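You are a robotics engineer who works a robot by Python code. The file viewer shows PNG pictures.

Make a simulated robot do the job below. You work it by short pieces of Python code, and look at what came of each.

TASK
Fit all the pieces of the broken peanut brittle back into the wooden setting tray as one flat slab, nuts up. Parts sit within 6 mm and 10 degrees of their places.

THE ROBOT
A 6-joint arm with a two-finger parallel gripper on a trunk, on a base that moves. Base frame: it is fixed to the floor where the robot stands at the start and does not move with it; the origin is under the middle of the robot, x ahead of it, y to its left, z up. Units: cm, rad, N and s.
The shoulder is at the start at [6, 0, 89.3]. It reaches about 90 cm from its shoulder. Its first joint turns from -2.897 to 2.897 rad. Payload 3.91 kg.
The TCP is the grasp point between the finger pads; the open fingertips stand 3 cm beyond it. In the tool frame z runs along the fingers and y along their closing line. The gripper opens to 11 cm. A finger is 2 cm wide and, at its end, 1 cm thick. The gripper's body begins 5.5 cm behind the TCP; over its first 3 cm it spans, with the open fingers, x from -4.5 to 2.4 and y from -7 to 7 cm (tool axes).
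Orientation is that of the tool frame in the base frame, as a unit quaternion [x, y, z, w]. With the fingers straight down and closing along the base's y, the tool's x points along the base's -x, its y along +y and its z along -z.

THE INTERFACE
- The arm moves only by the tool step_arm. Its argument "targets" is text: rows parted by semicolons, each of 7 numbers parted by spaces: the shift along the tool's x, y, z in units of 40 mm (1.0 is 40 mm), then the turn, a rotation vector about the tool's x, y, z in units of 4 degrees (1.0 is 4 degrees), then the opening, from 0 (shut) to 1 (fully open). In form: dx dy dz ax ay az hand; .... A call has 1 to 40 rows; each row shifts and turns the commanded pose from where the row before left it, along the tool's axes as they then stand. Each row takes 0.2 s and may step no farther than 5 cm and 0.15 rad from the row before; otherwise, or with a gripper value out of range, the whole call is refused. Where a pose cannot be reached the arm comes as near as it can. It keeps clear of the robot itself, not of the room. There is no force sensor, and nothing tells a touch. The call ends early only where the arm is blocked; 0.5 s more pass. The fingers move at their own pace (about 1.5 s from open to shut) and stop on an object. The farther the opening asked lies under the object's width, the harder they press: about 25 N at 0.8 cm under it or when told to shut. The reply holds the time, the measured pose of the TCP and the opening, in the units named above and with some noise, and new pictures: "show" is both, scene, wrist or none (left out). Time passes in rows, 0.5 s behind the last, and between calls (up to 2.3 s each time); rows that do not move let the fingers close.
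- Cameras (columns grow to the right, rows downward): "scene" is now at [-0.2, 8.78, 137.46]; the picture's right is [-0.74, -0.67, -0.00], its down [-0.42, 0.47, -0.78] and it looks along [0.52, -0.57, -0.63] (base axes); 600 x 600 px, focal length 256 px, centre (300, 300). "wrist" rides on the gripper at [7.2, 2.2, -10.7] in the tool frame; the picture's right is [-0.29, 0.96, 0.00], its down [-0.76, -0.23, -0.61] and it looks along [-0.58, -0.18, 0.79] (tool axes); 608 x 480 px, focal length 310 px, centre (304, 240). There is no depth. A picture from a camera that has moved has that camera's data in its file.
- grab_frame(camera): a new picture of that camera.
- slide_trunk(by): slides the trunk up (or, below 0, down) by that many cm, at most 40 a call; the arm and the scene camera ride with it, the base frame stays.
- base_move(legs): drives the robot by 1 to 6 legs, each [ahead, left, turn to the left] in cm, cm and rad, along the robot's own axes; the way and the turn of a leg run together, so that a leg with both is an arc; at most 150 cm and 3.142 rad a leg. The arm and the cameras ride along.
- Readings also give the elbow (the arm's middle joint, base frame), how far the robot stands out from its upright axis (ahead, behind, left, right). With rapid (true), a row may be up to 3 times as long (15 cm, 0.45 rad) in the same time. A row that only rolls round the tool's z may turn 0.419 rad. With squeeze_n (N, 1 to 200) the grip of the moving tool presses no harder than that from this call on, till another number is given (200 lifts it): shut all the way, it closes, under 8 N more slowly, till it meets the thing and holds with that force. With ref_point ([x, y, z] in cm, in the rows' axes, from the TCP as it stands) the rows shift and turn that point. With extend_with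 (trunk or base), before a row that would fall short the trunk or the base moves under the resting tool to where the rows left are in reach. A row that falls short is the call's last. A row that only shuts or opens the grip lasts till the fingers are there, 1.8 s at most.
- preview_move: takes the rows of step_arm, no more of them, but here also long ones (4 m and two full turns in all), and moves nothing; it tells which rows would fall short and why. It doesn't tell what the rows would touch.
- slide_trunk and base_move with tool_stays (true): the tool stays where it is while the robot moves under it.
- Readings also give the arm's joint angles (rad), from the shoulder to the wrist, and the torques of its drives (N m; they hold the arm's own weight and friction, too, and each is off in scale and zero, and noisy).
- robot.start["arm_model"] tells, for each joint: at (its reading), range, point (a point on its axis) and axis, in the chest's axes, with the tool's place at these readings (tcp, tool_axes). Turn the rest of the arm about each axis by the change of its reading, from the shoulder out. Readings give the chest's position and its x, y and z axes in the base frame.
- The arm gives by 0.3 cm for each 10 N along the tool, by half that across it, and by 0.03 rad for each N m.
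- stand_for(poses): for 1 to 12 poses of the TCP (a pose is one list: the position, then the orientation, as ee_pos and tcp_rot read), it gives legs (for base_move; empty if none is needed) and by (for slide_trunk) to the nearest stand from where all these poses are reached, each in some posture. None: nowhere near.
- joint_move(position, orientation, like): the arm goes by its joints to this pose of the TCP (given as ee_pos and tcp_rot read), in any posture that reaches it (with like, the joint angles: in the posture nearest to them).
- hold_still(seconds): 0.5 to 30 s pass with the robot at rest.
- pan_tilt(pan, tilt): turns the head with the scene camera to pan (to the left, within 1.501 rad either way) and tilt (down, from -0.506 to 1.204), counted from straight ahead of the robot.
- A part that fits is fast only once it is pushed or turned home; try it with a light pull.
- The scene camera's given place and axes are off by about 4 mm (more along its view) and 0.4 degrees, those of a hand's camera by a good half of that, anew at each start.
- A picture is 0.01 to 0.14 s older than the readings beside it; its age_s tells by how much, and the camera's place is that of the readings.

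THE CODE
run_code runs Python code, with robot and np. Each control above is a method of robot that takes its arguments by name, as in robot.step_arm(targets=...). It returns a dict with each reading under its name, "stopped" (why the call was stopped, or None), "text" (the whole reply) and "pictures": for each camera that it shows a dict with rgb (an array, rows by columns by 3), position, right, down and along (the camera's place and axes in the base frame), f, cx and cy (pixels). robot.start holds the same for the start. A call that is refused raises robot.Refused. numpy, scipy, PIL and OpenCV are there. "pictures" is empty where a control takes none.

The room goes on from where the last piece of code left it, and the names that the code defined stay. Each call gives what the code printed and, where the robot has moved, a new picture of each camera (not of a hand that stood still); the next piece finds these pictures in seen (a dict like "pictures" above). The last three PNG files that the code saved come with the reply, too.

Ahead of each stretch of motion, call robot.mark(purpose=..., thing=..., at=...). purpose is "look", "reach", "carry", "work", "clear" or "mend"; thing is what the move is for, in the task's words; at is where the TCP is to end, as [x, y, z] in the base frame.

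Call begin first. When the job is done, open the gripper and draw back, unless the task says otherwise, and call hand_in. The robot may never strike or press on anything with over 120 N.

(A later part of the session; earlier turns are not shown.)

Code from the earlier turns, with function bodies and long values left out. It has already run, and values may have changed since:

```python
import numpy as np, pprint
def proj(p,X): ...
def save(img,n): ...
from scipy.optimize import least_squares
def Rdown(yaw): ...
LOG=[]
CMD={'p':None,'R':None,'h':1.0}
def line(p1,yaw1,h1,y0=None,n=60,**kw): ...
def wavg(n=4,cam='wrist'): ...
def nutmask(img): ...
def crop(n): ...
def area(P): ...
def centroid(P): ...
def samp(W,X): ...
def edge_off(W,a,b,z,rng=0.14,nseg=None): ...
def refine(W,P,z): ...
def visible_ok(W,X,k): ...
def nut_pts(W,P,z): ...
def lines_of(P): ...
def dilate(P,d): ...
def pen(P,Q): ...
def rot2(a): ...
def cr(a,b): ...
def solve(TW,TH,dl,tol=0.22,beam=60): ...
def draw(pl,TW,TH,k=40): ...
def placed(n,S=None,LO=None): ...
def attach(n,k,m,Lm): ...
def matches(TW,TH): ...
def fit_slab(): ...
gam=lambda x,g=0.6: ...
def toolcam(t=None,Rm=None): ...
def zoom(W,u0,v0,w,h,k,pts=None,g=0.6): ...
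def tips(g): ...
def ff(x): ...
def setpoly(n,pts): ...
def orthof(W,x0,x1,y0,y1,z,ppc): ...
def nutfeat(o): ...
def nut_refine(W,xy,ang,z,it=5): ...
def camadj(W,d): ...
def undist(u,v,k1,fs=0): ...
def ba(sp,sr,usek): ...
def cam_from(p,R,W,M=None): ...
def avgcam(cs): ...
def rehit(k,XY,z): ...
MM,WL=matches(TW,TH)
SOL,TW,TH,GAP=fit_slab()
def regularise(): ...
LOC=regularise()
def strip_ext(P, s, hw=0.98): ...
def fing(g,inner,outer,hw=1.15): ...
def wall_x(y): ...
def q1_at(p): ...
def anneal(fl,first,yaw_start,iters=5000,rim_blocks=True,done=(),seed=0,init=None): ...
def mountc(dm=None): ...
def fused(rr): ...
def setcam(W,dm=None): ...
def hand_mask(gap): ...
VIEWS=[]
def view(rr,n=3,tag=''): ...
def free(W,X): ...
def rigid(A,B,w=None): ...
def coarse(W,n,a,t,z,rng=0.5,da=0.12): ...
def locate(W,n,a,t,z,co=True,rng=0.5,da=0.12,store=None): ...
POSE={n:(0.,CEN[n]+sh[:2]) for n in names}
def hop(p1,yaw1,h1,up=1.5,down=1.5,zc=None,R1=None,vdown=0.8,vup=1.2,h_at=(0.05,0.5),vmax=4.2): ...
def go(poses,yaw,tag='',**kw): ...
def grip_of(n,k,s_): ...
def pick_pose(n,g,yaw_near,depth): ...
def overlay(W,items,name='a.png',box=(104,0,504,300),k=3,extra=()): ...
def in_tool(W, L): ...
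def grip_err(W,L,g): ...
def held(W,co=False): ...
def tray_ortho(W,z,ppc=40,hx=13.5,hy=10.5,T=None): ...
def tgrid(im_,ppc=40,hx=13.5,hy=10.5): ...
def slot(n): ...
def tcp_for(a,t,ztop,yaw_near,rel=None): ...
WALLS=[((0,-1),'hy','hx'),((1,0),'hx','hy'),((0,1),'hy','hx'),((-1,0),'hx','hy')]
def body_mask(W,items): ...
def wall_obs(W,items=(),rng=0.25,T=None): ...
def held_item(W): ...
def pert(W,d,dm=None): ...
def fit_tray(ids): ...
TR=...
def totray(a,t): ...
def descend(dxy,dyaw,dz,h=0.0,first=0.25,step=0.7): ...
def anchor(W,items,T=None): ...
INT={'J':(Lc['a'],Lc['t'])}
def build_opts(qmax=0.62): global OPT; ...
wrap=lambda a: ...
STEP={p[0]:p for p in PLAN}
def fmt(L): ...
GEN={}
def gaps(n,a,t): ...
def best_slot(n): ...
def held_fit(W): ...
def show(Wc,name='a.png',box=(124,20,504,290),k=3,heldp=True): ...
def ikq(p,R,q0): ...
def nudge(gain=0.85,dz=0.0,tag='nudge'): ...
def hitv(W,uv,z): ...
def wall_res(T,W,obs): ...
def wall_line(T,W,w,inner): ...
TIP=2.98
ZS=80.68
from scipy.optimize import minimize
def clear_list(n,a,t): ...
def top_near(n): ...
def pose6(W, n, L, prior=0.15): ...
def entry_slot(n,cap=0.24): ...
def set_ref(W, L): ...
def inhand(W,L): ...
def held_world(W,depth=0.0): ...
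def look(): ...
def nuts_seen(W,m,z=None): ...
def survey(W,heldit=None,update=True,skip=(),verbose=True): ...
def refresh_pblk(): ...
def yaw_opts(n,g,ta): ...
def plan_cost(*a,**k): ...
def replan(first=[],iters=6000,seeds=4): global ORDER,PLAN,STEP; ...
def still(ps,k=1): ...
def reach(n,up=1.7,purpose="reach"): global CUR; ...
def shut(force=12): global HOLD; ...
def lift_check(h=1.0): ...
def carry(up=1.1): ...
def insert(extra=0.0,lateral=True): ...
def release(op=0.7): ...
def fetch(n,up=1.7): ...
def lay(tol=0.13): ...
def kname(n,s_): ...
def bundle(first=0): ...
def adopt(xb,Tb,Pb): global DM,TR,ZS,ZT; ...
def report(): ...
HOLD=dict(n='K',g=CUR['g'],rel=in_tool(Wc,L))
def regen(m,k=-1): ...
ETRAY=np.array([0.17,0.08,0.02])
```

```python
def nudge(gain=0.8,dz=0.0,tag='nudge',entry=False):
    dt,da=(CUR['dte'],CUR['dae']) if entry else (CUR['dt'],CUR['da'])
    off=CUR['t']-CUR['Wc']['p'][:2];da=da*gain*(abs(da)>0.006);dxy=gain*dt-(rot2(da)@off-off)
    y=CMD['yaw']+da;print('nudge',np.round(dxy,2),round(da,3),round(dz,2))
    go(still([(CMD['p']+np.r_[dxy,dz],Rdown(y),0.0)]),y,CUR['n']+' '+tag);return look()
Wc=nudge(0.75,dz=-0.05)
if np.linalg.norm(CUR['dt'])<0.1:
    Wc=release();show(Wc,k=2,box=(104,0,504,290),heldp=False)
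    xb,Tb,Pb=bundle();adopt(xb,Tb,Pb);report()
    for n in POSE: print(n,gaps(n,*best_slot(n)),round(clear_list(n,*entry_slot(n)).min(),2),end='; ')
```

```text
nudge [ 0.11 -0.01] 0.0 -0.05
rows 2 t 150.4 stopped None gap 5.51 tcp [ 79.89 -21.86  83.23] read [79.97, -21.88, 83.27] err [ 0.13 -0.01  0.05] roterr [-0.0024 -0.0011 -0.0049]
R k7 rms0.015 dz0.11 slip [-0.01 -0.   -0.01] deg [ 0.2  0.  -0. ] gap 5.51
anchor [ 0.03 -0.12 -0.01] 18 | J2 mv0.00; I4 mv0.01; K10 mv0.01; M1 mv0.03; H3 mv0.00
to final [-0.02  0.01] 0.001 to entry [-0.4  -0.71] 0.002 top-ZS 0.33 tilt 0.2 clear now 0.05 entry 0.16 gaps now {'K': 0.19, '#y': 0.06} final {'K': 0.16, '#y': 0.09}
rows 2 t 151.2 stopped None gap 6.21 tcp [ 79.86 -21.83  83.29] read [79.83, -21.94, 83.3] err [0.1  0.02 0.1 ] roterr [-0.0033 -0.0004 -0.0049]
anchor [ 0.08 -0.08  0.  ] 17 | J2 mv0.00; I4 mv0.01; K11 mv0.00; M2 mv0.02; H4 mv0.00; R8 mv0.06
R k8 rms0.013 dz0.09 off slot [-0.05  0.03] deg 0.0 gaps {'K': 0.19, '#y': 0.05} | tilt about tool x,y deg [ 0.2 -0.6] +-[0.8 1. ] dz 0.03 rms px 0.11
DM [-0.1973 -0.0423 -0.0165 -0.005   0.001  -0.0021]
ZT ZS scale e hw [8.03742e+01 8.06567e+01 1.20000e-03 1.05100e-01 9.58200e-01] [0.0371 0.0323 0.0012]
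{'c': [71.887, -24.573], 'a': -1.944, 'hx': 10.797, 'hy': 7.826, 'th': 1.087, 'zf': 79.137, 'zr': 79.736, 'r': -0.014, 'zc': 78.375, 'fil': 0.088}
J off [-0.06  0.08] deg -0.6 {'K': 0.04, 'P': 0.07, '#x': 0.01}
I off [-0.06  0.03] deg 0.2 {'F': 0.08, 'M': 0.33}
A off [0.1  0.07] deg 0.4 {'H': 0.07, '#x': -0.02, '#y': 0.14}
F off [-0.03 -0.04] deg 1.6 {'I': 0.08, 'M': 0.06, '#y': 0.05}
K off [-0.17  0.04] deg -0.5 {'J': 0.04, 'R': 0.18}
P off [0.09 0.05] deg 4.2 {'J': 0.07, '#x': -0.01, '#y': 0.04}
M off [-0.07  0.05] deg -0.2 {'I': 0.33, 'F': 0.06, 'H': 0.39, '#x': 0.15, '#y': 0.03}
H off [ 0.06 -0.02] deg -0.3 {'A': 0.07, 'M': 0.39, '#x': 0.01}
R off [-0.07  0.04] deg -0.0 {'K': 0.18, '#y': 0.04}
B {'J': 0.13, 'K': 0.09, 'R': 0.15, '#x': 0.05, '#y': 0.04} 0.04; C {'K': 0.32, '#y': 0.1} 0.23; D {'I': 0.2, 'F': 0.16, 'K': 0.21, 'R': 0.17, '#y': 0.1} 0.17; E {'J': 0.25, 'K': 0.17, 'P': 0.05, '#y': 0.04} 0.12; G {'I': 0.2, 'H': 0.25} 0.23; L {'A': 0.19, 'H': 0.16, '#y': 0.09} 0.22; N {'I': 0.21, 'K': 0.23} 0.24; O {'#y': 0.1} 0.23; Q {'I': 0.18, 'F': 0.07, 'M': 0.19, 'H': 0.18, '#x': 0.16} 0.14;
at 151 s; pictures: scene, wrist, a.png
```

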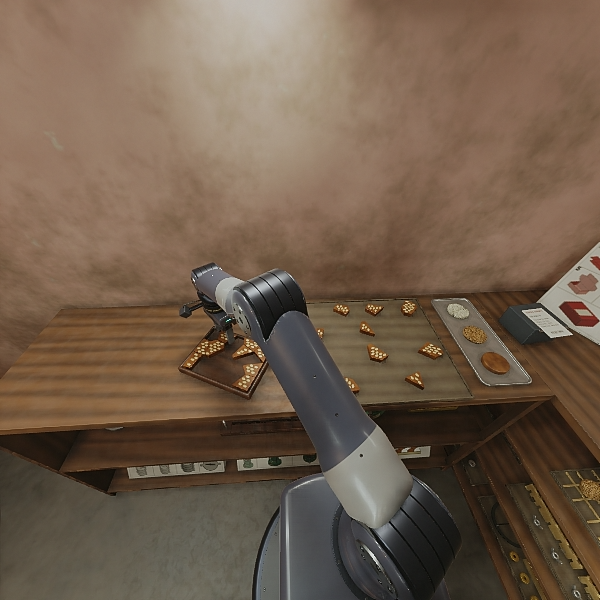

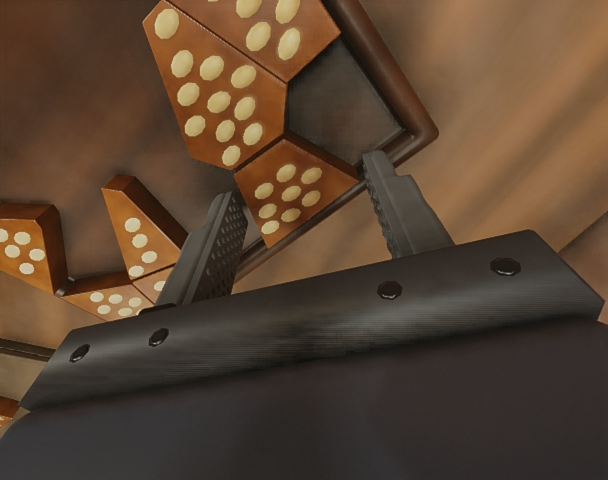

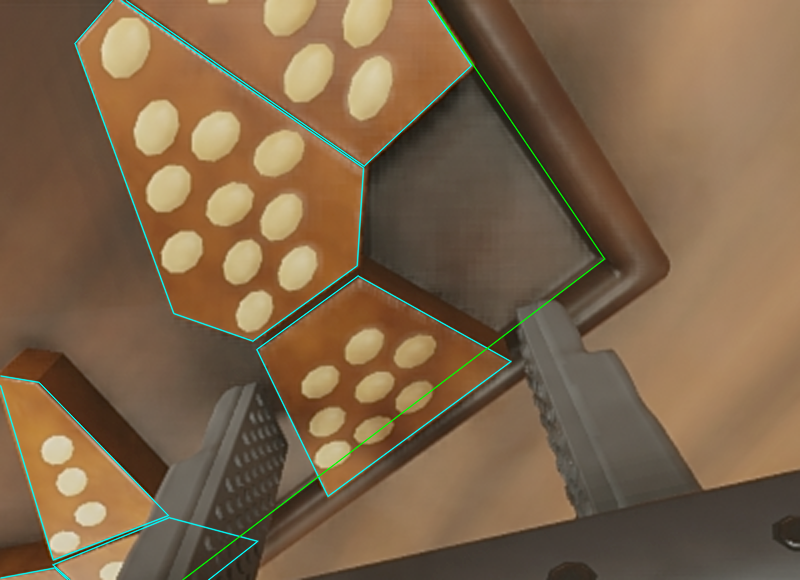

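```python
TR['r']=0.02;TR['zr']=79.77;ZRIM=79.87;WX,WY=10.83,7.85
def clear_list(n,a,t,walls=True):
    P=LOC[n]@rot2(a).T+t;out=[]
    for m in INT:
        if m!=n and np.linalg.norm(INT[m][1]-t)<8: out.append(-pen(P,LOC[m]@rot2(INT[m][0]).T+INT[m][1]))
    Q=(P-TR['c'])@rot2(TR['a'])
    if walls: out+=[WX-np.abs(Q[:,0]).max(),WY-np.abs(Q[:,1]).max()]
    return np.array(out+[1.0])
def entry_slot(n,cap=0.24):
    a,t=best_slot(n);wl=STEP[n][4]<2
    f=lambda x:np.sum(np.maximum(0,cap-clear_list(n,a+x[0],t+x[1:],wl))**3)*100+(x[0]*2)**2+0.3*(x[1:]**2).sum()
    x=minimize(f,np.zeros(3),method='Nelder-Mead',options=dict(initial_simplex=np.r_[np.zeros((1,3)),np.diag([0.01,0.06,0.06])],xatol=2e-3,fatol=1e-5)).x
    return a+x[0],t+x[1:]
def best_slot(n):
    a0,t0=slot(n);wg,ww=(0.13,2.5) if STEP[n][4]==2 else (0.10,1.2)
    def f(x):
        P=LOC[n]@rot2(a0+x[0]).T+t0+x[1:];r_=[]
        for A_,k,B_,j in MM:
            if B_==n: A_,k,B_,j=B_,j,A_,k
            elif A_!=n: continue
            am,tm=INT[B_] if B_ in INT else slot(B_);Q=LOC[B_]@rot2(am).T+tm;N,c,T,L=lines_of(Q);w=(0.8 if B_ in INT else 0.8)*min(1,L[j]/2)
            r_+=[w*(P[k]@N[j]-c[j]-GAP),w*(P[(k+1)%len(P)]@N[j]-c[j]-GAP)]
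        Q=(P-TR['c'])@rot2(TR['a'])
        for A_,k,w in WL:
            if A_==n:
                nn=np.array(WALLS[w][0]);h=TH/2 if w%2==0 else TW/2
                r_+=[ww*(h-Q[k]@nn-wg),ww*(h-Q[(k+1)%len(P)]@nn-wg)]
        return np.array(r_)
    x=least_squares(f,np.zeros(3)).x;return a0+x[0],t0+x[1:]
_look=look
def look():
    Wc=_look();n=CUR['n'];wl=STEP[n][4]<2
    CUR['cln']=clear_list(n,CUR['a'],CUR['t'],False).min();CUR['cle']=clear_list(n,*entry_slot(n),wl).min()
    Q=(LOC[n]@rot2(CUR['a']).T+CUR['t']-TR['c'])@rot2(TR['a']);CUR['clw']=min(WX-np.abs(Q[:,0]).max(),WY-np.abs(Q[:,1]).max())
    print('   neighbours %.2f walls %.2f entry %.2f'%(CUR['cln'],CUR['clw'],CUR['cle']));return Wc
def lay(tol=0.12):
    assert CUR['tilt']<2.2 and np.linalg.norm(CUR['dte'])<0.5,'hover'
    if CUR['cle']<0.2 and CUR['cln']<0.09:
        nudge(0.85,dz=min(0,ZS+1.52+0.22-CUR['z']),entry=True)
    assert CUR['cle']>=0.2 or CUR['cln']>=0.07,'tight'
    x0=HOLD['x'].copy();Wc=insert(lateral=CUR['cle']>=0.2 or CUR['cln']<CUR['cle']-0.07);dx=HOLD['x']-x0
    ok=np.abs(dx[:3]).max()<0.08 and np.degrees(np.abs(dx[3:]).max())<1.3
    good=lambda: np.linalg.norm(CUR['dt'])<tol and CUR['clw']>(0.05 if CUR['drop']==2 else -0.02)
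    if ok and not good() and np.linalg.norm(CUR['dt'])<0.25: Wc=nudge(0.75)
    if not (ok and good()): print('STOP before release');show(Wc,k=3,box=(134,60,474,290));return False
    Wc=release();show(Wc,k=2,box=(104,0,504,290),heldp=False);return True
for n in POSE: print(n,gaps(n,*best_slot(n)),round(clear_list(n,*entry_slot(n),STEP[n][4]<2).min(),2),end='; ')
print()
Wc=fetch('Q');show(Wc,k=3,box=(134,60,474,290))
```

```text
B {'J': 0.06, 'K': -0.01, 'R': 0.11, '#x': 0.11, '#y': 0.11} 0.22; C {'K': 0.3, '#y': 0.12} 0.3; D {'I': 0.19, 'F': 0.16, 'K': 0.21, 'R': 0.18, '#y': 0.12} 0.18; E {'J': 0.24, 'K': 0.15, 'P': -0.03, '#y': 0.11} 0.22; G {'I': 0.21, 'H': 0.24} 0.23; L {'A': 0.22, 'H': 0.15, '#y': 0.12} 0.23; N {'I': 0.19, 'K': 0.26} 0.23; O {'#y': 0.1} 0.22; Q {'I': 0.16, 'F': 0.08, 'M': 0.2, 'H': 0.19, '#x': 0.18} 0.14; 
rows 23 t 156.7 stopped None gap 5.87 tcp [ 64.28 -79.03  82.67] read [64.2, -79.1, 82.59] err [0.16 0.06 0.13] roterr [-0.0022 -0.0017  0.0035]
Q k4 rms0.018 dz0.10 off [0.02 0.02] grip err [-0.02  0.03] -0.007 depth 0.72
rows 4 t 158.1 stopped None gap 4.55 tcp [ 63.97 -79.04  82.63] read [64.1, -79.1, 82.65] err [-0.14  0.02  0.12] roterr [-0.0033  0.0008  0.0003]
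Q k4 rms0.013 dz0.12 took 1.4 s gap-w 0.04 grip err [0.03 0.02] -0.015 depth 0.72
rows 2 t 158.9 stopped None gap 4.59 tcp [ 64.29 -78.92  83.66] read [64.14, -78.93, 83.56] err [0.18 0.14 0.15] roterr [-0.0041  0.0001  0.001 ]
Q k4 rms0.012 dz0.11 slip [-0.  0.  0.] deg [-0.  0. -0.] gap change 0.04
rows 18 t 163.5 stopped None gap 4.59 tcp [ 70.35 -32.95  84.69] read [70.28, -32.89, 84.67] err [ 0.18  0.14 -0.08] roterr [ 0.0025  0.0006 -0.0026]
Q k4 rms0.011 dz0.10 slip [-0.02  0.03  0.  ] deg [-0.1 -0.7 -0.4] gap 4.59
anchor [-0.02 -0.19  0.04] 11 | I1 mv0.01; A4 mv0.01; K3 mv0.01; M5 mv0.01; H6 mv0.01; R7 mv0.01
to final [0.07 0.03] -0.001 to entry [0.01 0.06] -0.002 top-ZS 1.79 tilt 0.4 clear now 0.12 entry 0.14 gaps now {'I': 0.21, 'F': 0.12, 'M': 0.22, 'H': 0.12, '#x': 0.13} final {'I': 0.16, 'F': 0.08, 'M': 0.19, 'H': 0.19, '#x': 0.18}
   neighbours 0.12 walls 0.12 entry 0.14
at 163 s; pictures: scene, wrist, a.png
```

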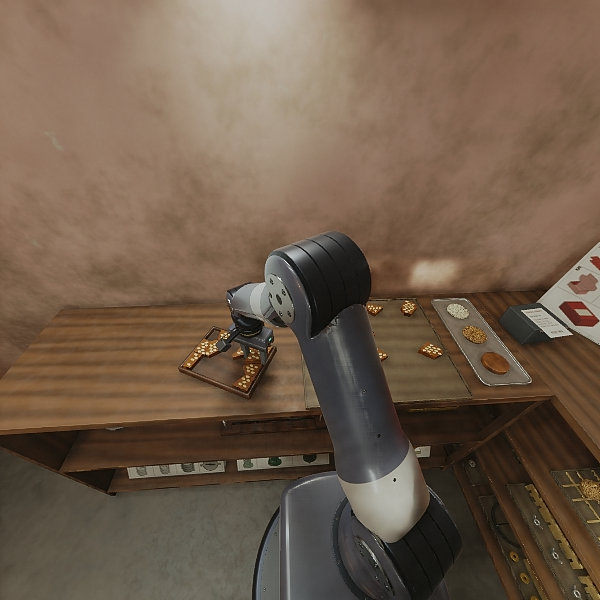

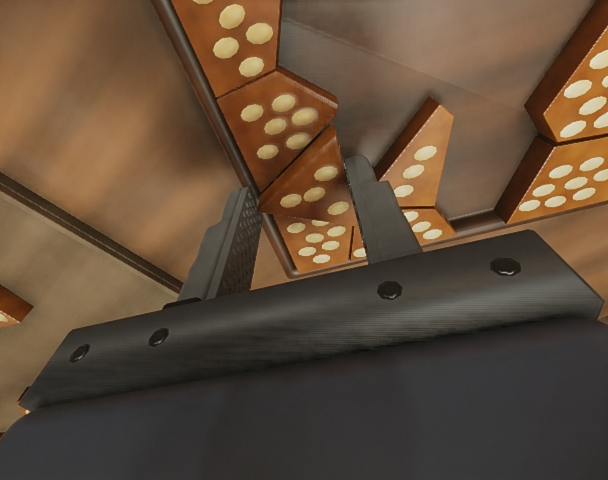

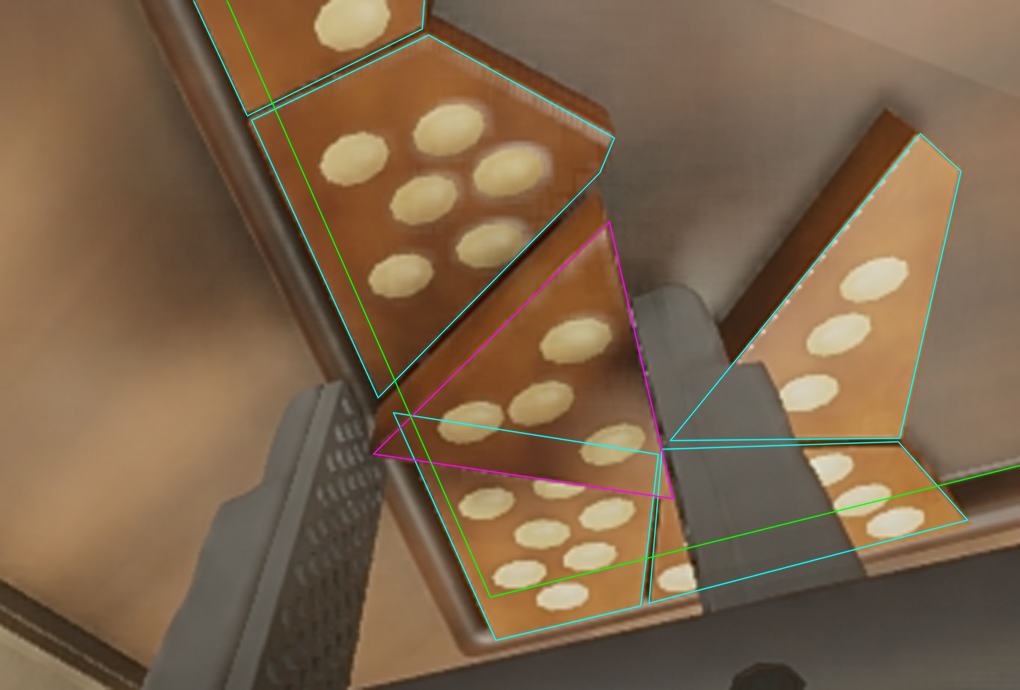

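```python
lay()
```

```text
rows 5 t 164.6 stopped None gap 4.59 tcp [ 70.3  -33.15  84.09] read [70.33, -33.05, 84.16] err [ 0.07 -0.02  0.25] roterr [-0.005   0.0037 -0.0055]
aim top-ZS 0.86 torques [-13.79, -7.23] [-11.85, -4.9]
Q k4 rms0.011 dz0.12 slip [-0.02  0.03  0.  ] deg [-0.1 -0.7 -0.5] gap 4.59
anchor [-0.02 -0.   -0.05] 12 | I1 mv0.01; A3 mv0.01; K1 mv0.01; M5 mv0.01; H5 mv0.01; R5 mv0.00
to final [0.08 0.04] 0.0 to entry [0.01 0.08] -0.0 top-ZS 1.15 tilt 0.5 clear now 0.10 entry 0.14 gaps now {'I': 0.23, 'F': 0.11, 'M': 0.21, 'H': 0.12, '#x': 0.1} final {'I': 0.16, 'F': 0.08, 'M': 0.2, 'H': 0.2, '#x': 0.17}
   neighbours 0.11 walls 0.10 entry 0.14
rows 2 t 165.4 stopped None gap 5.25 tcp [ 70.39 -33.09  83.83] read [70.37, -33.09, 83.72] err [ 0.17  0.03 -0.01] roterr [-0.0015 -0.0006  0.0033]
anchor [-0.01 -0.    0.03] 12 | I1 mv0.01; A3 mv0.00; K1 mv0.01; M7 mv0.01; H6 mv0.02; R5 mv0.01; Q3 mv0.31
Q k4 rms0.080 dz0.45 off slot [-0.1   0.18] deg 5.1 gaps {'I': -0.16, 'F': 0.11, 'M': -0.14, 'H': 0.21, '#x': 0.31} | tilt about tool x,y deg [12.6 -0.8] +-[1.8 1.4] dz 0.34 rms px 0.34
at 165 s; pictures: scene, wrist, a.png
```

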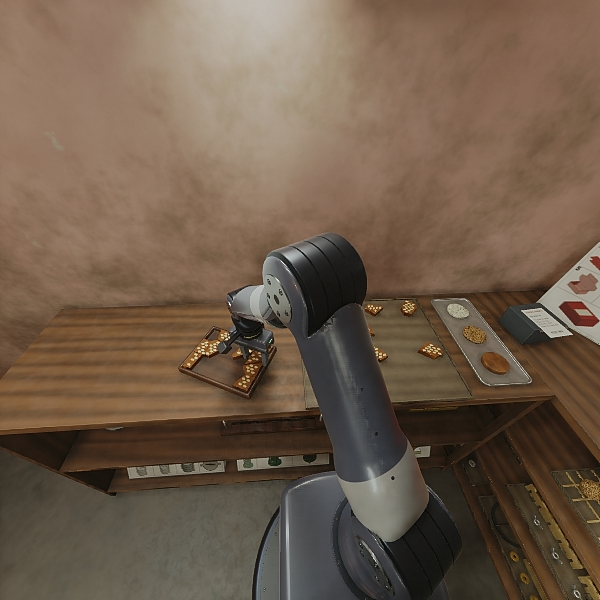

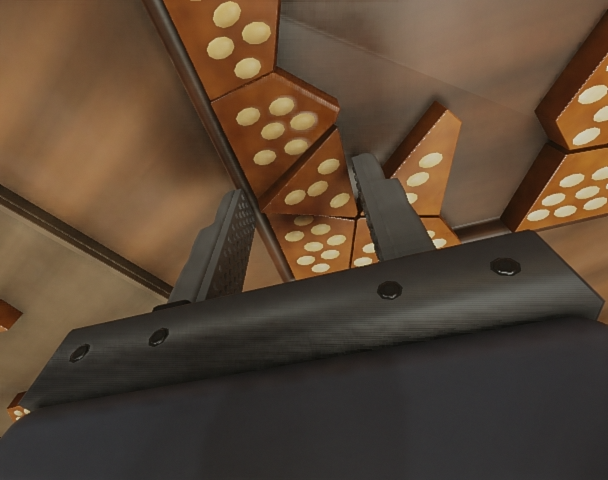

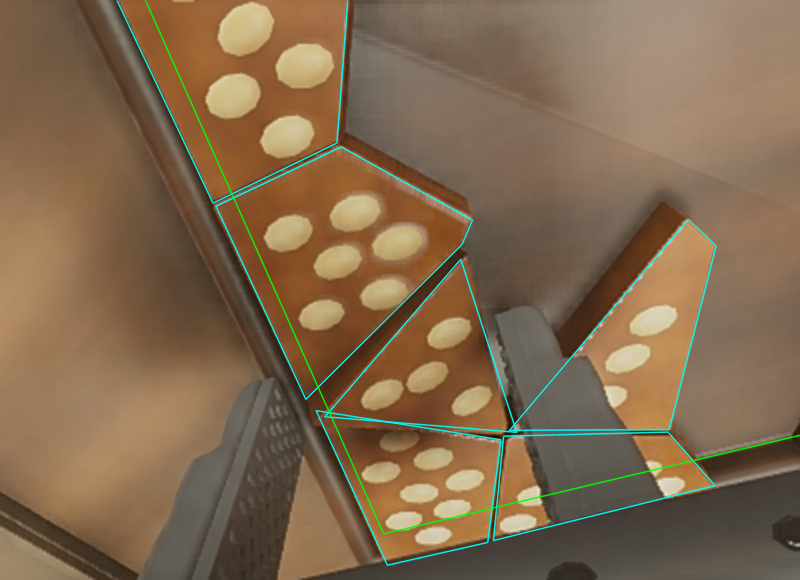

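```python
W=VIEWS[-1];Wc=pert(W,W['d']);L=CUR['seat'];R_,t_,txt=pose6(Wc,'Q',L,prior=0.5);print(txt)
P3d=np.c_[LOC['Q'],np.zeros(3)];top=P3d@R_.T+t_;bot=top-1.52*R_[:,2]
tt=lambda X:np.round(np.c_[(X[:,:2]-TR['c'])@rot2(TR['a']),X[:,2]-ZS],2)
print('top',tt(top),'\nbottom',tt(bot))
fg=np.array([(x,s_*W['gap']/2,TIP) for s_ in (-1,1) for x in (-1,1)])@Wc['R'].T+Wc['p'];print('finger corners',tt(fg))
a=zoom(VIEWS[-2],220,110,160,130,5,g=0.65);b=zoom(VIEWS[-1],220,110,160,130,5,list(proj(Wc,top))+list(proj(Wc,bot)),g=0.65);save(np.hstack([a,b]),'a.png')
for k,W_ in enumerate(VIEWS):
    if W_['tag'].endswith('down') or W_['tag'].endswith('open'): print(W_['tag'],round(W_['p'][2]+W_.get('d',[0,0,0])[2]-TIP-ZS,2),round(W_['cmd'][0][2]-TIP-ZS,2),LOG[k]['joint torques'][1],end=' | ')
```

```text
tilt about tool x,y deg [12.9 -0.9] +-[1.8 1.4] dz 0.34 rms px 0.34
top [[ 6.01 -0.7  -0.04]
 [10.46  1.77  1.01]
 [ 6.12  4.15  0.05]] 
bottom [[ 6.35 -0.68 -1.52]
 [10.8   1.79 -0.47]
 [ 6.46  4.17 -1.44]]
finger corners [[11.13  2.66  0.17]
 [11.11  0.66  0.17]
 [ 5.88  2.73  0.16]
 [ 5.86  0.73  0.16]]
J down -0.8 -0.88 -19.34 | J open -1.03 -0.88 -20.57 | I down -0.8 -0.69 -16.37 | I open -0.66 -0.55 -16.96 | A down -0.38 -0.44 -12.33 | A open -0.44 -0.44 -12.62 | F down 0.13 0.15 -16.95 | F open 0.08 0.15 -16.75 | K down -0.67 -0.88 -17.81 | K open -0.78 -0.88 -19.22 | K open -0.71 -0.76 -19.24 | P down -0.3 -0.39 -18.9 | P open -0.31 -0.39 -19.34 | M down -0.52 -0.4 -15.33 | M open -0.46 -0.4 -15.56 | H down -0.38 -0.48 -13.32 | H open -0.34 -0.48 -13.88 | R down -0.36 -0.4 -20.41 | R open -0.34 -0.45 -20.03 | Q down 0.44 0.2 -11.85 | Q open 0.17 0.2 -14.79 |
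at 165 s; pictures: a.png
```

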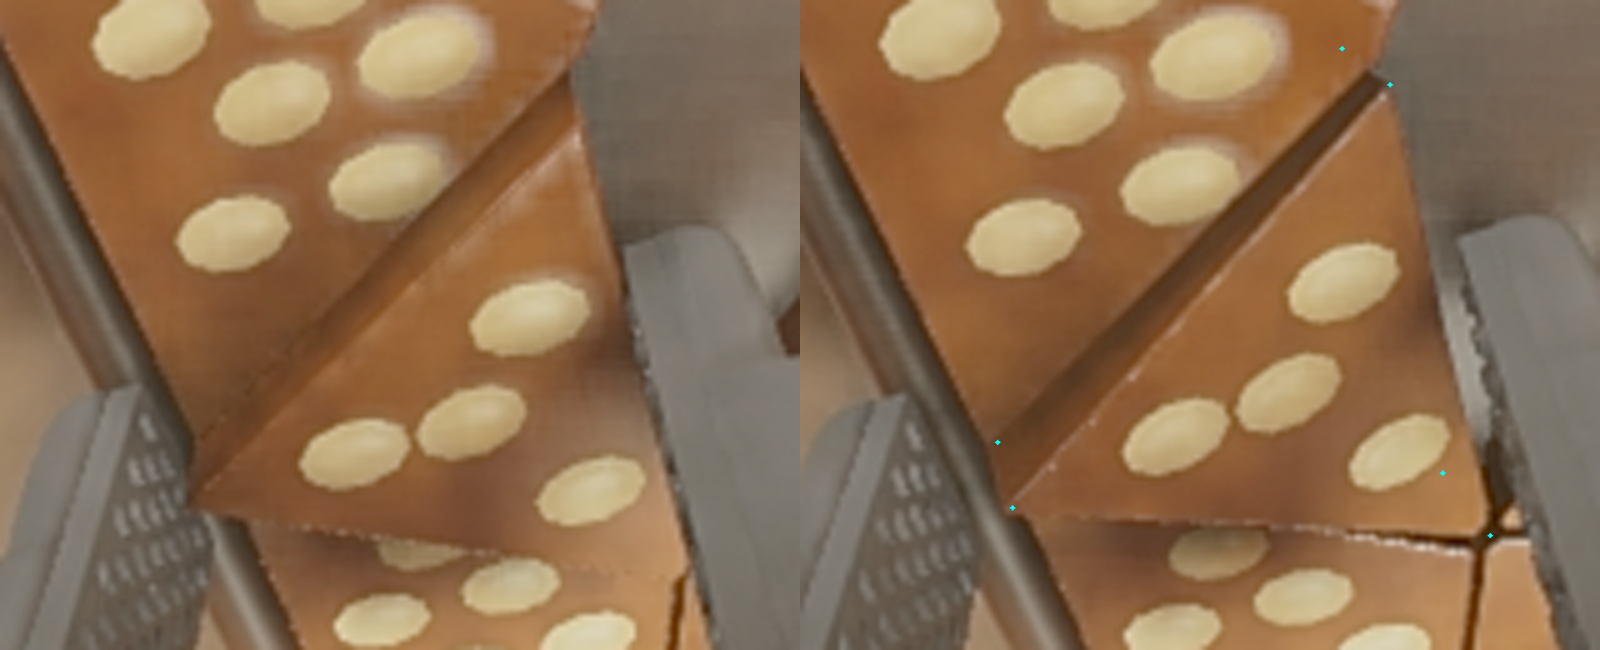

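```python
ZRIM=ZS-0.38;WX=10.79
VIEWS[-1]['obs'].pop(('Q','tray0'),None)
d=rot2(TR['a'])@np.array([-0.65,-0.06]);p0=CMD['p']
robot.mark(purpose="mend", thing="brittle piece caught on the rim", at=list(map(float,p0+np.r_[d,0.03]+ETRAY)))
W=go(still([(p0+np.r_[d*f_,0.03],CMD['R'],CMD['h']) for f_ in (0.55,0.8,1.0)]),CMD['yaw'],'Q pushed')
def recheck(n,a,t):
    W=VIEWS[-1];INT[n]=(a,t);Wc=survey(W,skip=(n,));L=locate(Wc,n,*INT[n],ZS,co=False);a0,t0=slot(n)
    print(fmt(L),'off slot',np.round((INT[n][1]-t0)@rot2(TR['a']),2),'deg %.1f'%np.degrees(wrap(INT[n][0]-a0)),'gaps',gaps(n,*INT[n]),'|',pose6(Wc,n,L,0.5)[2] if L['k']>2 else '');return Wc
Wc=recheck('Q',*slot('Q'));show(Wc,k=4,box=(190,80,470,280),heldp=False)
```

```text
rows 4 t 166.3 stopped None gap 5.25 tcp [ 70.39 -32.47  83.94] read [70.52, -32.4, 83.81] err [-0.02  0.03  0.07] roterr [-0.0006  0.002   0.0012]
anchor [ 0.09 -0.09  0.03] 10 | A4 mv0.01; K3 mv0.01; M6 mv0.01; H6 mv0.01; R6 mv0.00; Q4 mv0.19
Q k4 rms0.018 dz0.21 off slot [-0.19  0.  ] deg 0.4 gaps {'I': -0.08, 'F': 0.14, 'M': 0.27, 'H': 0.31, '#x': 0.39} | tilt about tool x,y deg [-0.5  0.3] +-[1.6 1.4] dz 0.16 rms px 0.13
at 166 s; pictures: scene, wrist, a.png
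```

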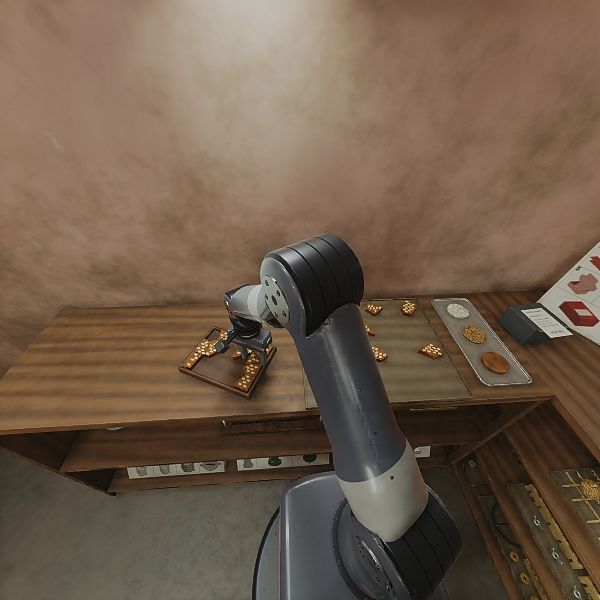

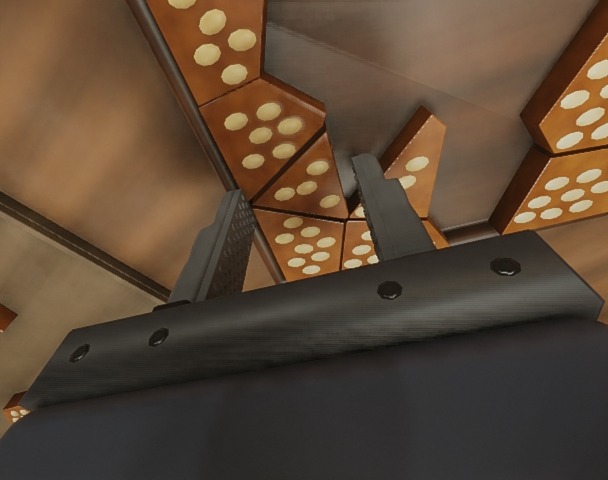

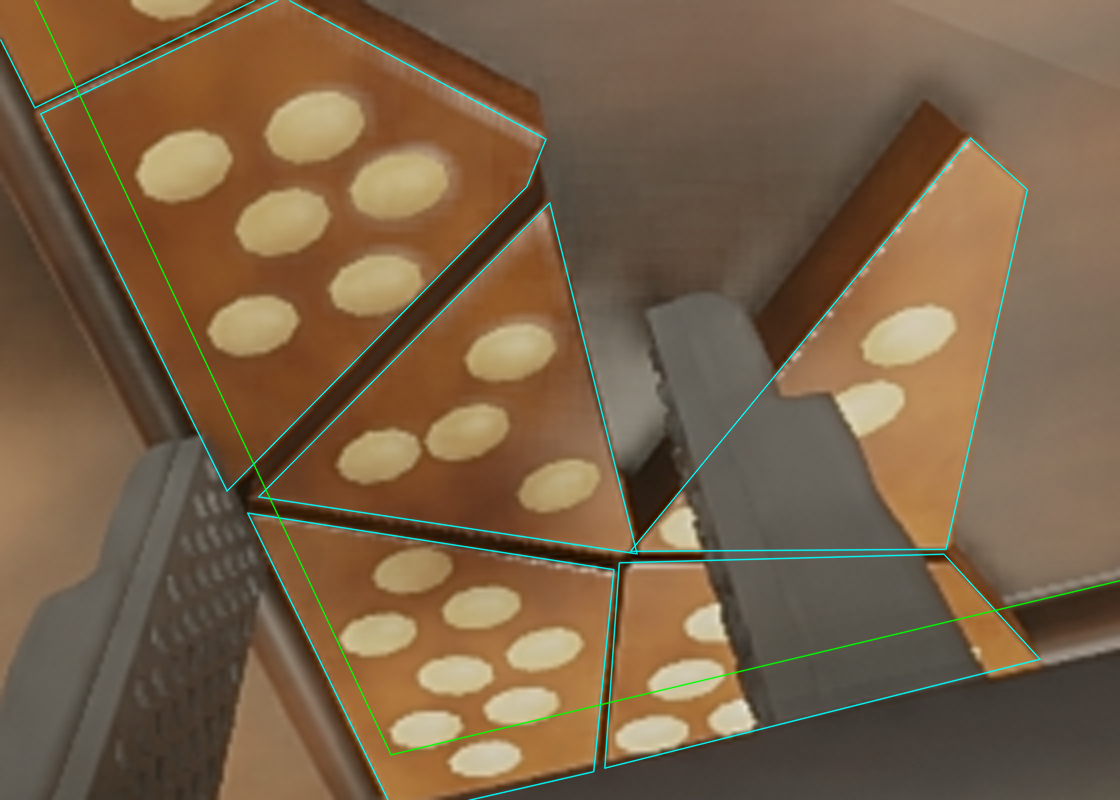

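```python
def insert(extra=0.0,lateral=True):
    n=CUR['n'];dep=CUR['depth']
    zt=[ZS+0.04,max(ZS+0.04,ZRIM+0.08+dep),ZS+0.13+dep][CUR['drop']]+extra
    off=CUR['t']-CUR['Wc']['p'][:2];p0=CMD['p'];y0=CMD['yaw']
    def at(dt,da,z):
        return (p0+np.r_[dt-(rot2(da)@off-off),z-CUR['z']],Rdown(y0+da),0.0)
    ze=top_near(n)+1.52;k=1.0*lateral;de,ae=k*CUR['dte'],k*CUR['dae']
    ps=[at(de,ae,min(CUR['z']-0.04,ze+0.22))] if lateral else []
    ps+=[at(de,ae,ze),at(de,ae,ze-0.3)]
    same=np.linalg.norm(CUR['dt']-CUR['dte'])<0.05
    dt,da=(de,ae) if same else (CUR['dt'],CUR['da'])
    if not same: ps.append(at(dt,da,ze-0.36))
    if ze-0.36-zt>0.6: ps.append(at(dt,da,(ze-0.36+zt)/2-0.05))
    ps.append(at(dt,da,zt));CUR['zt']=zt
    robot.mark(purpose="carry", thing="brittle piece", at=list(map(float,ps[-1][0]+ETRAY)))
    W=go(still(ps),y0+da,n+' down');print('aim top-ZS %.2f'%(zt-ZS),'torques',LOG[-2]['joint torques'][1:4:2],LOG[-1]['joint torques'][1:4:2]);return look()
def lay(tol=0.12):
    assert CUR['tilt']<2.2 and np.linalg.norm(CUR['dte'])<0.5,'hover'
    if CUR['cle']<0.2 and CUR['cln']<0.09:
        nudge(0.85,dz=min(0,ZS+1.52+0.22-CUR['z']),entry=True)
    assert CUR['cle']>=0.2 or CUR['cln']>=0.07,'tight'
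    x0=HOLD['x'].copy();Wc=insert(lateral=CUR['cln']<CUR['cle']-0.06);dx=HOLD['x']-x0
    ok=np.abs(dx[:3]).max()<0.08 and np.degrees(np.abs(dx[3:]).max())<1.3
    good=lambda: np.linalg.norm(CUR['dt'])<tol and CUR['clw']>(0.04 if CUR['drop']==2 else -0.03) and CUR['z']-CUR['zt']<0.19
    if ok and not good() and np.linalg.norm(CUR['dt'])<0.25 and CUR['z']-CUR['zt']<0.19: Wc=nudge(0.75)
    if not (ok and good()): print('STOP before release');show(Wc,k=3,box=(134,60,474,290));return False
    Wc=release();show(Wc,k=2,box=(104,0,504,290),heldp=False);return True
def best_slot(n):
    a0,t0=slot(n);wg,ww=(0.16,2.5) if STEP[n][4]==2 else (0.11,1.2)
    def f(x):
        P=LOC[n]@rot2(a0+x[0]).T+t0+x[1:];r_=[]
        for A_,k,B_,j in MM:
            if B_==n: A_,k,B_,j=B_,j,A_,k
            elif A_!=n: continue
            am,tm=INT[B_] if B_ in INT and B_ not in PUSH.get(n,'') else slot(B_);Q=LOC[B_]@rot2(am).T+tm;N,c,T,L=lines_of(Q);w=0.8*min(1,L[j]/2)
            r_+=[w*(P[k]@N[j]-c[j]-GAP),w*(P[(k+1)%len(P)]@N[j]-c[j]-GAP)]
        Q=(P-TR['c'])@rot2(TR['a'])
        for A_,k,w in WL:
            if A_==n:
                nn=np.array(WALLS[w][0]);h=TH/2 if w%2==0 else TW/2
                r_+=[ww*(h-Q[k]@nn-wg),ww*(h-Q[(k+1)%len(P)]@nn-wg)]
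        return np.array(r_)
    x=least_squares(f,np.zeros(3)).x;a,t=a0+x[0],t0+x[1:]
    return a,t+rot2(TR['a'])@np.array(BIAS.get(n,(0,0)))
PUSH={'G':'Q','E':'P'};BIAS={'G':(0.06,0.04)}
refresh_pblk();build_opts(0.62);replan(['G'],iters=2500)
for n in POSE: print(n,gaps(n,*best_slot(n)),round(clear_list(n,*entry_slot(n),STEP[n][4]<2).min(),2),end='; ')
print()
Wc=fetch('G',up=1.2);show(Wc,k=3,box=(134,60,474,290))
```

```text
7.99 GNBLODEC
7.99 GNBLODEC
7.99 GNBLODEC
7.99 GNBLODEC
   G 3 tip s 0.0 w 3.4 mar 0.89 22 109 2 12.4 HILQ
   N 4 wedge s -0.1 w 4.5 mar 0.81 55 51 0 20.7 CD
   B 4 flat s -0.8 w 5.1 mar 0.94 -33 -112 2 2.6 #J
   L 3 tip s -0.1 w 4.3 mar 0.88 -134 -4 2 18.1 AHO
   O 4 tip s -0.3 w 6.3 mar 0.9 -14 68 2 32.9 #GN
   D 0 tip s -0.7 w 5.7 mar 0.72 7 184 2 4.6 #FIKR
   E 2 tip s 0.4 w 5.4 mar 0.9 166 68 2 9.6 #JK
   C 2 tip s 0.7 w 4.4 mar 0.86 74 174 2 2.0 ENO
B {'J': 0.03, 'K': -0.04, 'R': 0.1, '#x': 0.14, '#y': 0.13} 0.22; C {'K': 0.28, '#y': 0.15} 0.28; D {'I': 0.17, 'F': 0.17, 'K': 0.2, 'R': 0.19, '#y': 0.15} 0.18; E {'J': 0.2, 'K': 0.13, 'P': -0.1, '#y': 0.16} 0.22; G {'I': 0.22, 'H': 0.24, 'Q': -0.07} 0.21; L {'A': 0.24, 'H': 0.12, '#y': 0.14} 0.23; N {'I': 0.19, 'K': 0.26} 0.23; O {'#y': 0.15} 1.0; 
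rows 18 t 170.2 stopped None gap 4.73 tcp [ 83.62 -67.73  82.62] read [83.76, -67.76, 82.68] err [ 0.12 -0.04  0.08] roterr [-0.0033 -0.0017 -0.0028]
G k4 rms0.035 dz0.30 off [-0.03 -0.05] grip err [-0.13  0.03] 0.005 depth 0.7
rows 4 t 171.6 stopped None gap 3.46 tcp [ 83.63 -67.61  82.49] read [83.64, -67.61, 82.63] err [0.26 0.05 0.  ] roterr [-0.0058  0.004  -0.001 ]
G k4 rms0.031 dz0.14 took 1.4 s gap-w 0.02 grip err [0.02 0.01] 0.008 depth 0.79
rows 2 t 172.4 stopped None gap 3.46 tcp [ 83.61 -67.55  83.71] read [83.54, -67.65, 83.55] err [0.24 0.1  0.22] roterr [-0.0048  0.0037 -0.0001]
G k4 rms0.031 dz0.16 slip [ 0.  0. -0.] deg [ 0.  -0.1  0. ] gap change 0.00
rows 18 t 176.3 stopped None gap 3.46 tcp [ 70.08 -28.6   84.8 ] read [70.28, -28.55, 84.82] err [-0.02  0.04  0.11] roterr [ 0.0019  0.     -0.0039]
G k4 rms0.049 dz0.38 slip [-0.    0.01 -0.02] deg [ 0.2 -1.2 -0.5] gap 3.46
anchor [ 0.    0.01 -0.03] 36 | I1 mv0.00; A6 mv0.01; F8 mv0.05; M6 mv0.02; H6 mv0.01; R8 mv0.01; Q4 mv0.03
to final [ 0.25 -0.36] -0.011 to entry [ 0.12 -0.04] -0.008 top-ZS 1.96 tilt 1.7 clear now 0.19 entry 0.21 gaps now {'I': 0.29, 'H': 0.21, 'Q': 0.19} final {'I': 0.22, 'H': 0.24, 'Q': -0.05}
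   neighbours 0.19 walls 4.42 entry 0.21
at 176 s; pictures: scene, wrist, a.png
```

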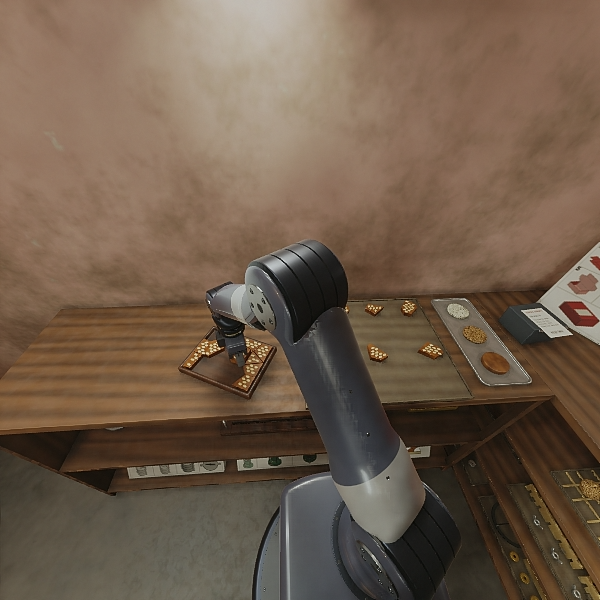

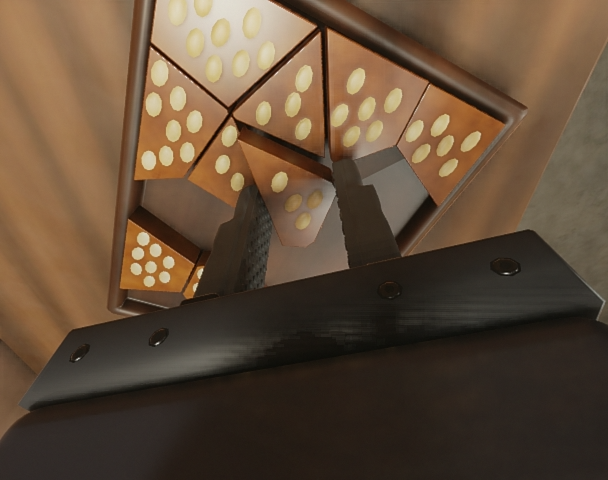

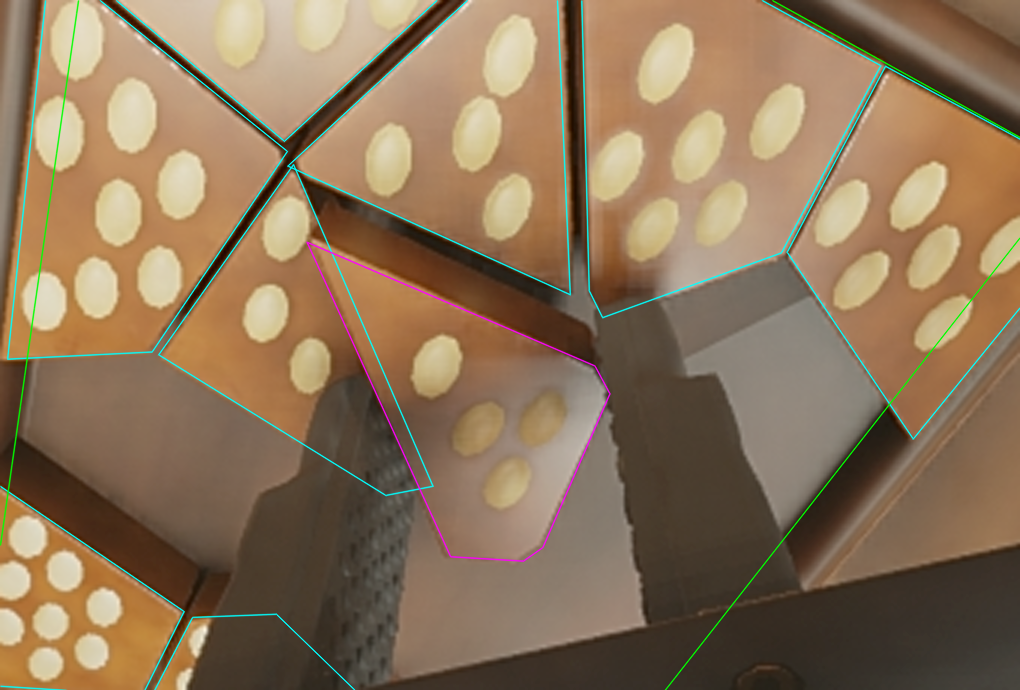

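```python
GEN['Q']=1
lay()
report()
```

```text
rows 5 t 177.8 stopped None gap 3.46 tcp [ 70.41 -28.92  83.83] read [70.45, -28.85, 83.7] err [0.06 0.07 0.15] roterr [ 0.0012  0.0001 -0.0009]
aim top-ZS 0.95 torques [-14.39, -7.29] [-15.14, -7.02]
G k4 rms0.046 dz0.32 slip [-0.    0.01 -0.02] deg [ 0.3 -0.9 -0.5] gap 3.46
anchor [ 0.03  0.01 -0.08] 31 | I1 mv0.02; A6 mv0.01; F8 mv0.04; M7 mv0.00; H5 mv0.01; R6 mv0.01; Q2 mv0.20
to final [-0.03 -0.04] -0.002 to entry [-0.08  0.06] -0.001 top-ZS 0.86 tilt 1.2 clear now 0.17 entry 0.22 gaps now {'I': 0.17, 'H': 0.29, 'Q': 0.2} final {'I': 0.22, 'H': 0.24, 'Q': 0.15}
   neighbours 0.17 walls 4.06 entry 0.22
rows 2 t 178.5 stopped None gap 4.17 tcp [ 70.41 -28.91  83.85] read [70.45, -28.85, 83.72] err [0.06 0.08 0.17] roterr [ 0.      0.0009 -0.0008]
anchor [ 0.04  0.01 -0.07] 30 | I2 mv0.01; A6 mv0.01; F8 mv0.02; M7 mv0.00; H5 mv0.01; R5 mv0.01; Q4 mv0.04; G4 mv0.17 rms0.04 dz0.22
G k4 rms0.040 dz0.23 off slot [0.15 0.17] deg 0.7 gaps {'I': 0.17, 'F': 0.32, 'M': 0.45, 'H': 0.23, 'Q': 0.04} | tilt about tool x,y deg [ 7.4 -0. ] +-[1.8 2.3] dz 0.24 rms px 0.29
J off [-0.06  0.08] deg -0.6 {'K': 0.05, 'P': 0.07, '#x': 0.01}
I off [-0.06  0.03] deg 0.0 {'F': 0.13, 'M': 0.33, 'Q': 0.19, 'G': 0.17}
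A off [0.08 0.07] deg 0.3 {'H': 0.07, '#x': -0.01, '#y': 0.14}
F off [-0.06 -0.  ] deg 0.5 {'I': 0.13, 'M': 0.13, 'Q': 0.1, 'G': 0.32, '#y': 0.06}
K off [-0.17  0.04] deg -0.4 {'J': 0.05, 'R': 0.2}
P off [0.09 0.05] deg 4.2 {'J': 0.07, '#x': -0.01, '#y': 0.04}
M off [-0.08  0.05] deg -0.1 {'I': 0.33, 'F': 0.13, 'H': 0.38, 'Q': 0.18, 'G': 0.45, '#x': 0.16, '#y': 0.03}
H off [ 0.05 -0.04] deg 0.2 {'A': 0.07, 'M': 0.38, 'Q': 0.16, 'G': 0.23, '#x': 0.03}
R off [-0.07  0.06] deg -0.1 {'K': 0.2, '#y': 0.03}
Q off [ 0.04 -0.03] deg -0.4 {'I': 0.19, 'F': 0.1, 'M': 0.18, 'H': 0.16, 'G': 0.04, '#x': 0.16}
G off [0.15 0.17] deg 0.7 {'I': 0.17, 'F': 0.32, 'M': 0.45, 'H': 0.23, 'Q': 0.04}
at 179 s; pictures: scene, wrist, a.png
```

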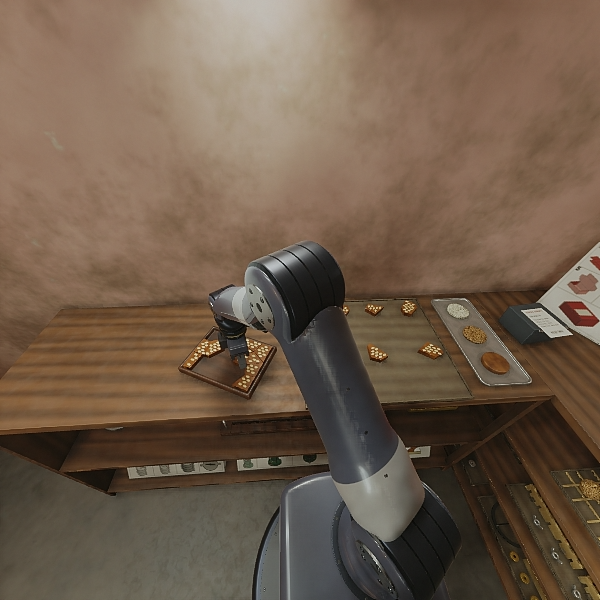

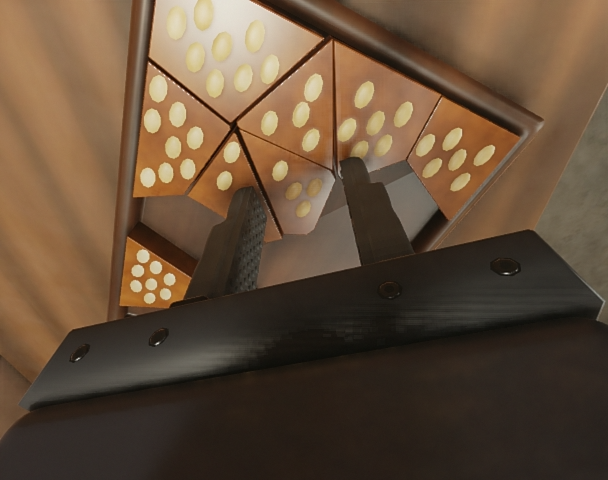

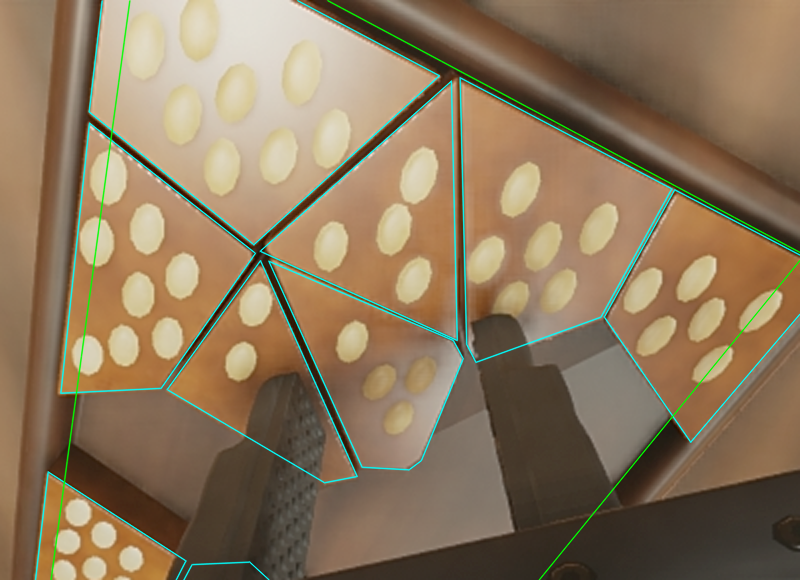

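```python
ETRAY=np.array([0.1,0.04,0.03]);EPAN=np.array([0.1,0.02,0.08])
Wc=fetch('N',up=1.2);lay()
```

```text
rows 23 t 184.0 stopped None gap 5.73 tcp [ 75.02 -86.8   82.27] read [74.96, -86.83, 82.35] err [ 0.25 -0.03 -0.15] roterr [ 0.0033 -0.0044 -0.0004]
N k11 rms0.008 dz-0.02 off [-0.01 -0.02] grip err [-0.12  0.04] 0.003 depth 1.04
rows 4 t 185.3 stopped None gap 4.43 tcp [ 74.78 -86.83  82.63] read [74.94, -86.72, 82.57] err [ 0.13 -0.09  0.02] roterr [-0.0008 -0.0025 -0.0055]
N k10 rms0.012 dz0.06 took 1.3 s gap-w -0.05 grip err [-0.    0.06] -0.003 depth 0.75
rows 2 t 186.2 stopped None gap 4.43 tcp [ 74.74 -86.73  83.5 ] read [74.89, -86.71, 83.59] err [ 0.09  0.01 -0.11] roterr [-0.0025 -0.0009 -0.0039]
N k10 rms0.012 dz0.06 slip [ 0.  0. -0.] deg [-0.   0.1 -0. ] gap change 0.00
rows 23 t 191.8 stopped None gap 4.43 tcp [ 71.62 -22.69  84.6 ] read [71.74, -22.6, 84.72] err [ 0.08 -0.01 -0.12] roterr [0.0033 0.0018 0.0007]
N k10 rms0.028 dz0.16 slip [-0.01 -0.03  0.01] deg [-0.2 -1.8 -0.3] gap 4.43
anchor [-0.06  0.03  0.  ] 28 | I4 mv0.01; F8 mv0.01; K5 mv0.02; P1 mv0.03; M6 mv0.01; Q3 mv0.01; G4 mv0.01 rms0.04 dz0.05
to final [ 0.   -0.14] -0.004 to entry [-0.02 -0.05] -0.005 top-ZS 1.77 tilt 2.0 clear now 0.20 entry 0.23 gaps now {'I': 0.27, 'K': 0.2} final {'I': 0.14, 'K': 0.28, 'G': 0.39}
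   neighbours 0.20 walls 4.32 entry 0.23
rows 6 t 193.2 stopped None gap 4.43 tcp [ 71.65 -22.7   83.03] read [71.8, -22.66, 83.08] err [0.11 0.12 0.04] roterr [ 0.0032  0.0017 -0.0041]
aim top-ZS 0.04 torques [-17.16, -6.97] [-18.06, -6.87]
N k10 rms0.027 dz0.16 slip [-0.01 -0.03  0.01] deg [-0.2 -1.6 -0.2] gap 4.43
anchor [-0.03 -0.06  0.01] 26 | I4 mv0.01; F8 mv0.01; K2 mv0.02; M3 mv0.00; Q3 mv0.01; G4 mv0.00 rms0.05 dz0.03
to final [-0.07  0.  ] 0.006 to entry [-0.1   0.09] 0.005 top-ZS 0.18 tilt 1.8 clear now 0.12 entry 0.23 gaps now {'I': 0.12, 'K': 0.22, 'G': 0.39} final {'I': 0.13, 'K': 0.28, 'G': 0.39}
   neighbours 0.12 walls 4.43 entry 0.23
rows 2 t 194.0 stopped None gap 5.12 tcp [ 71.67 -22.73  83.05] read [71.81, -22.69, 83.1] err [0.14 0.09 0.06] roterr [ 0.0018  0.0026 -0.004 ]
anchor [-0.04 -0.06  0.01] 26 | I4 mv0.00; F8 mv0.01; K4 mv0.01; M3 mv0.01; Q3 mv0.01; G4 mv0.00 rms0.05 dz0.03; N11 mv0.07
N k11 rms0.024 dz0.12 off slot [-0.01  0.16] deg -1.7 gaps {'I': 0.04, 'K': 0.16, 'G': 0.34} | tilt about tool x,y deg [-0.1 -2.1] +-[0.6 0.7] dz 0.00 rms px 0.21
at 194 s; pictures: scene, wrist, a.png
```

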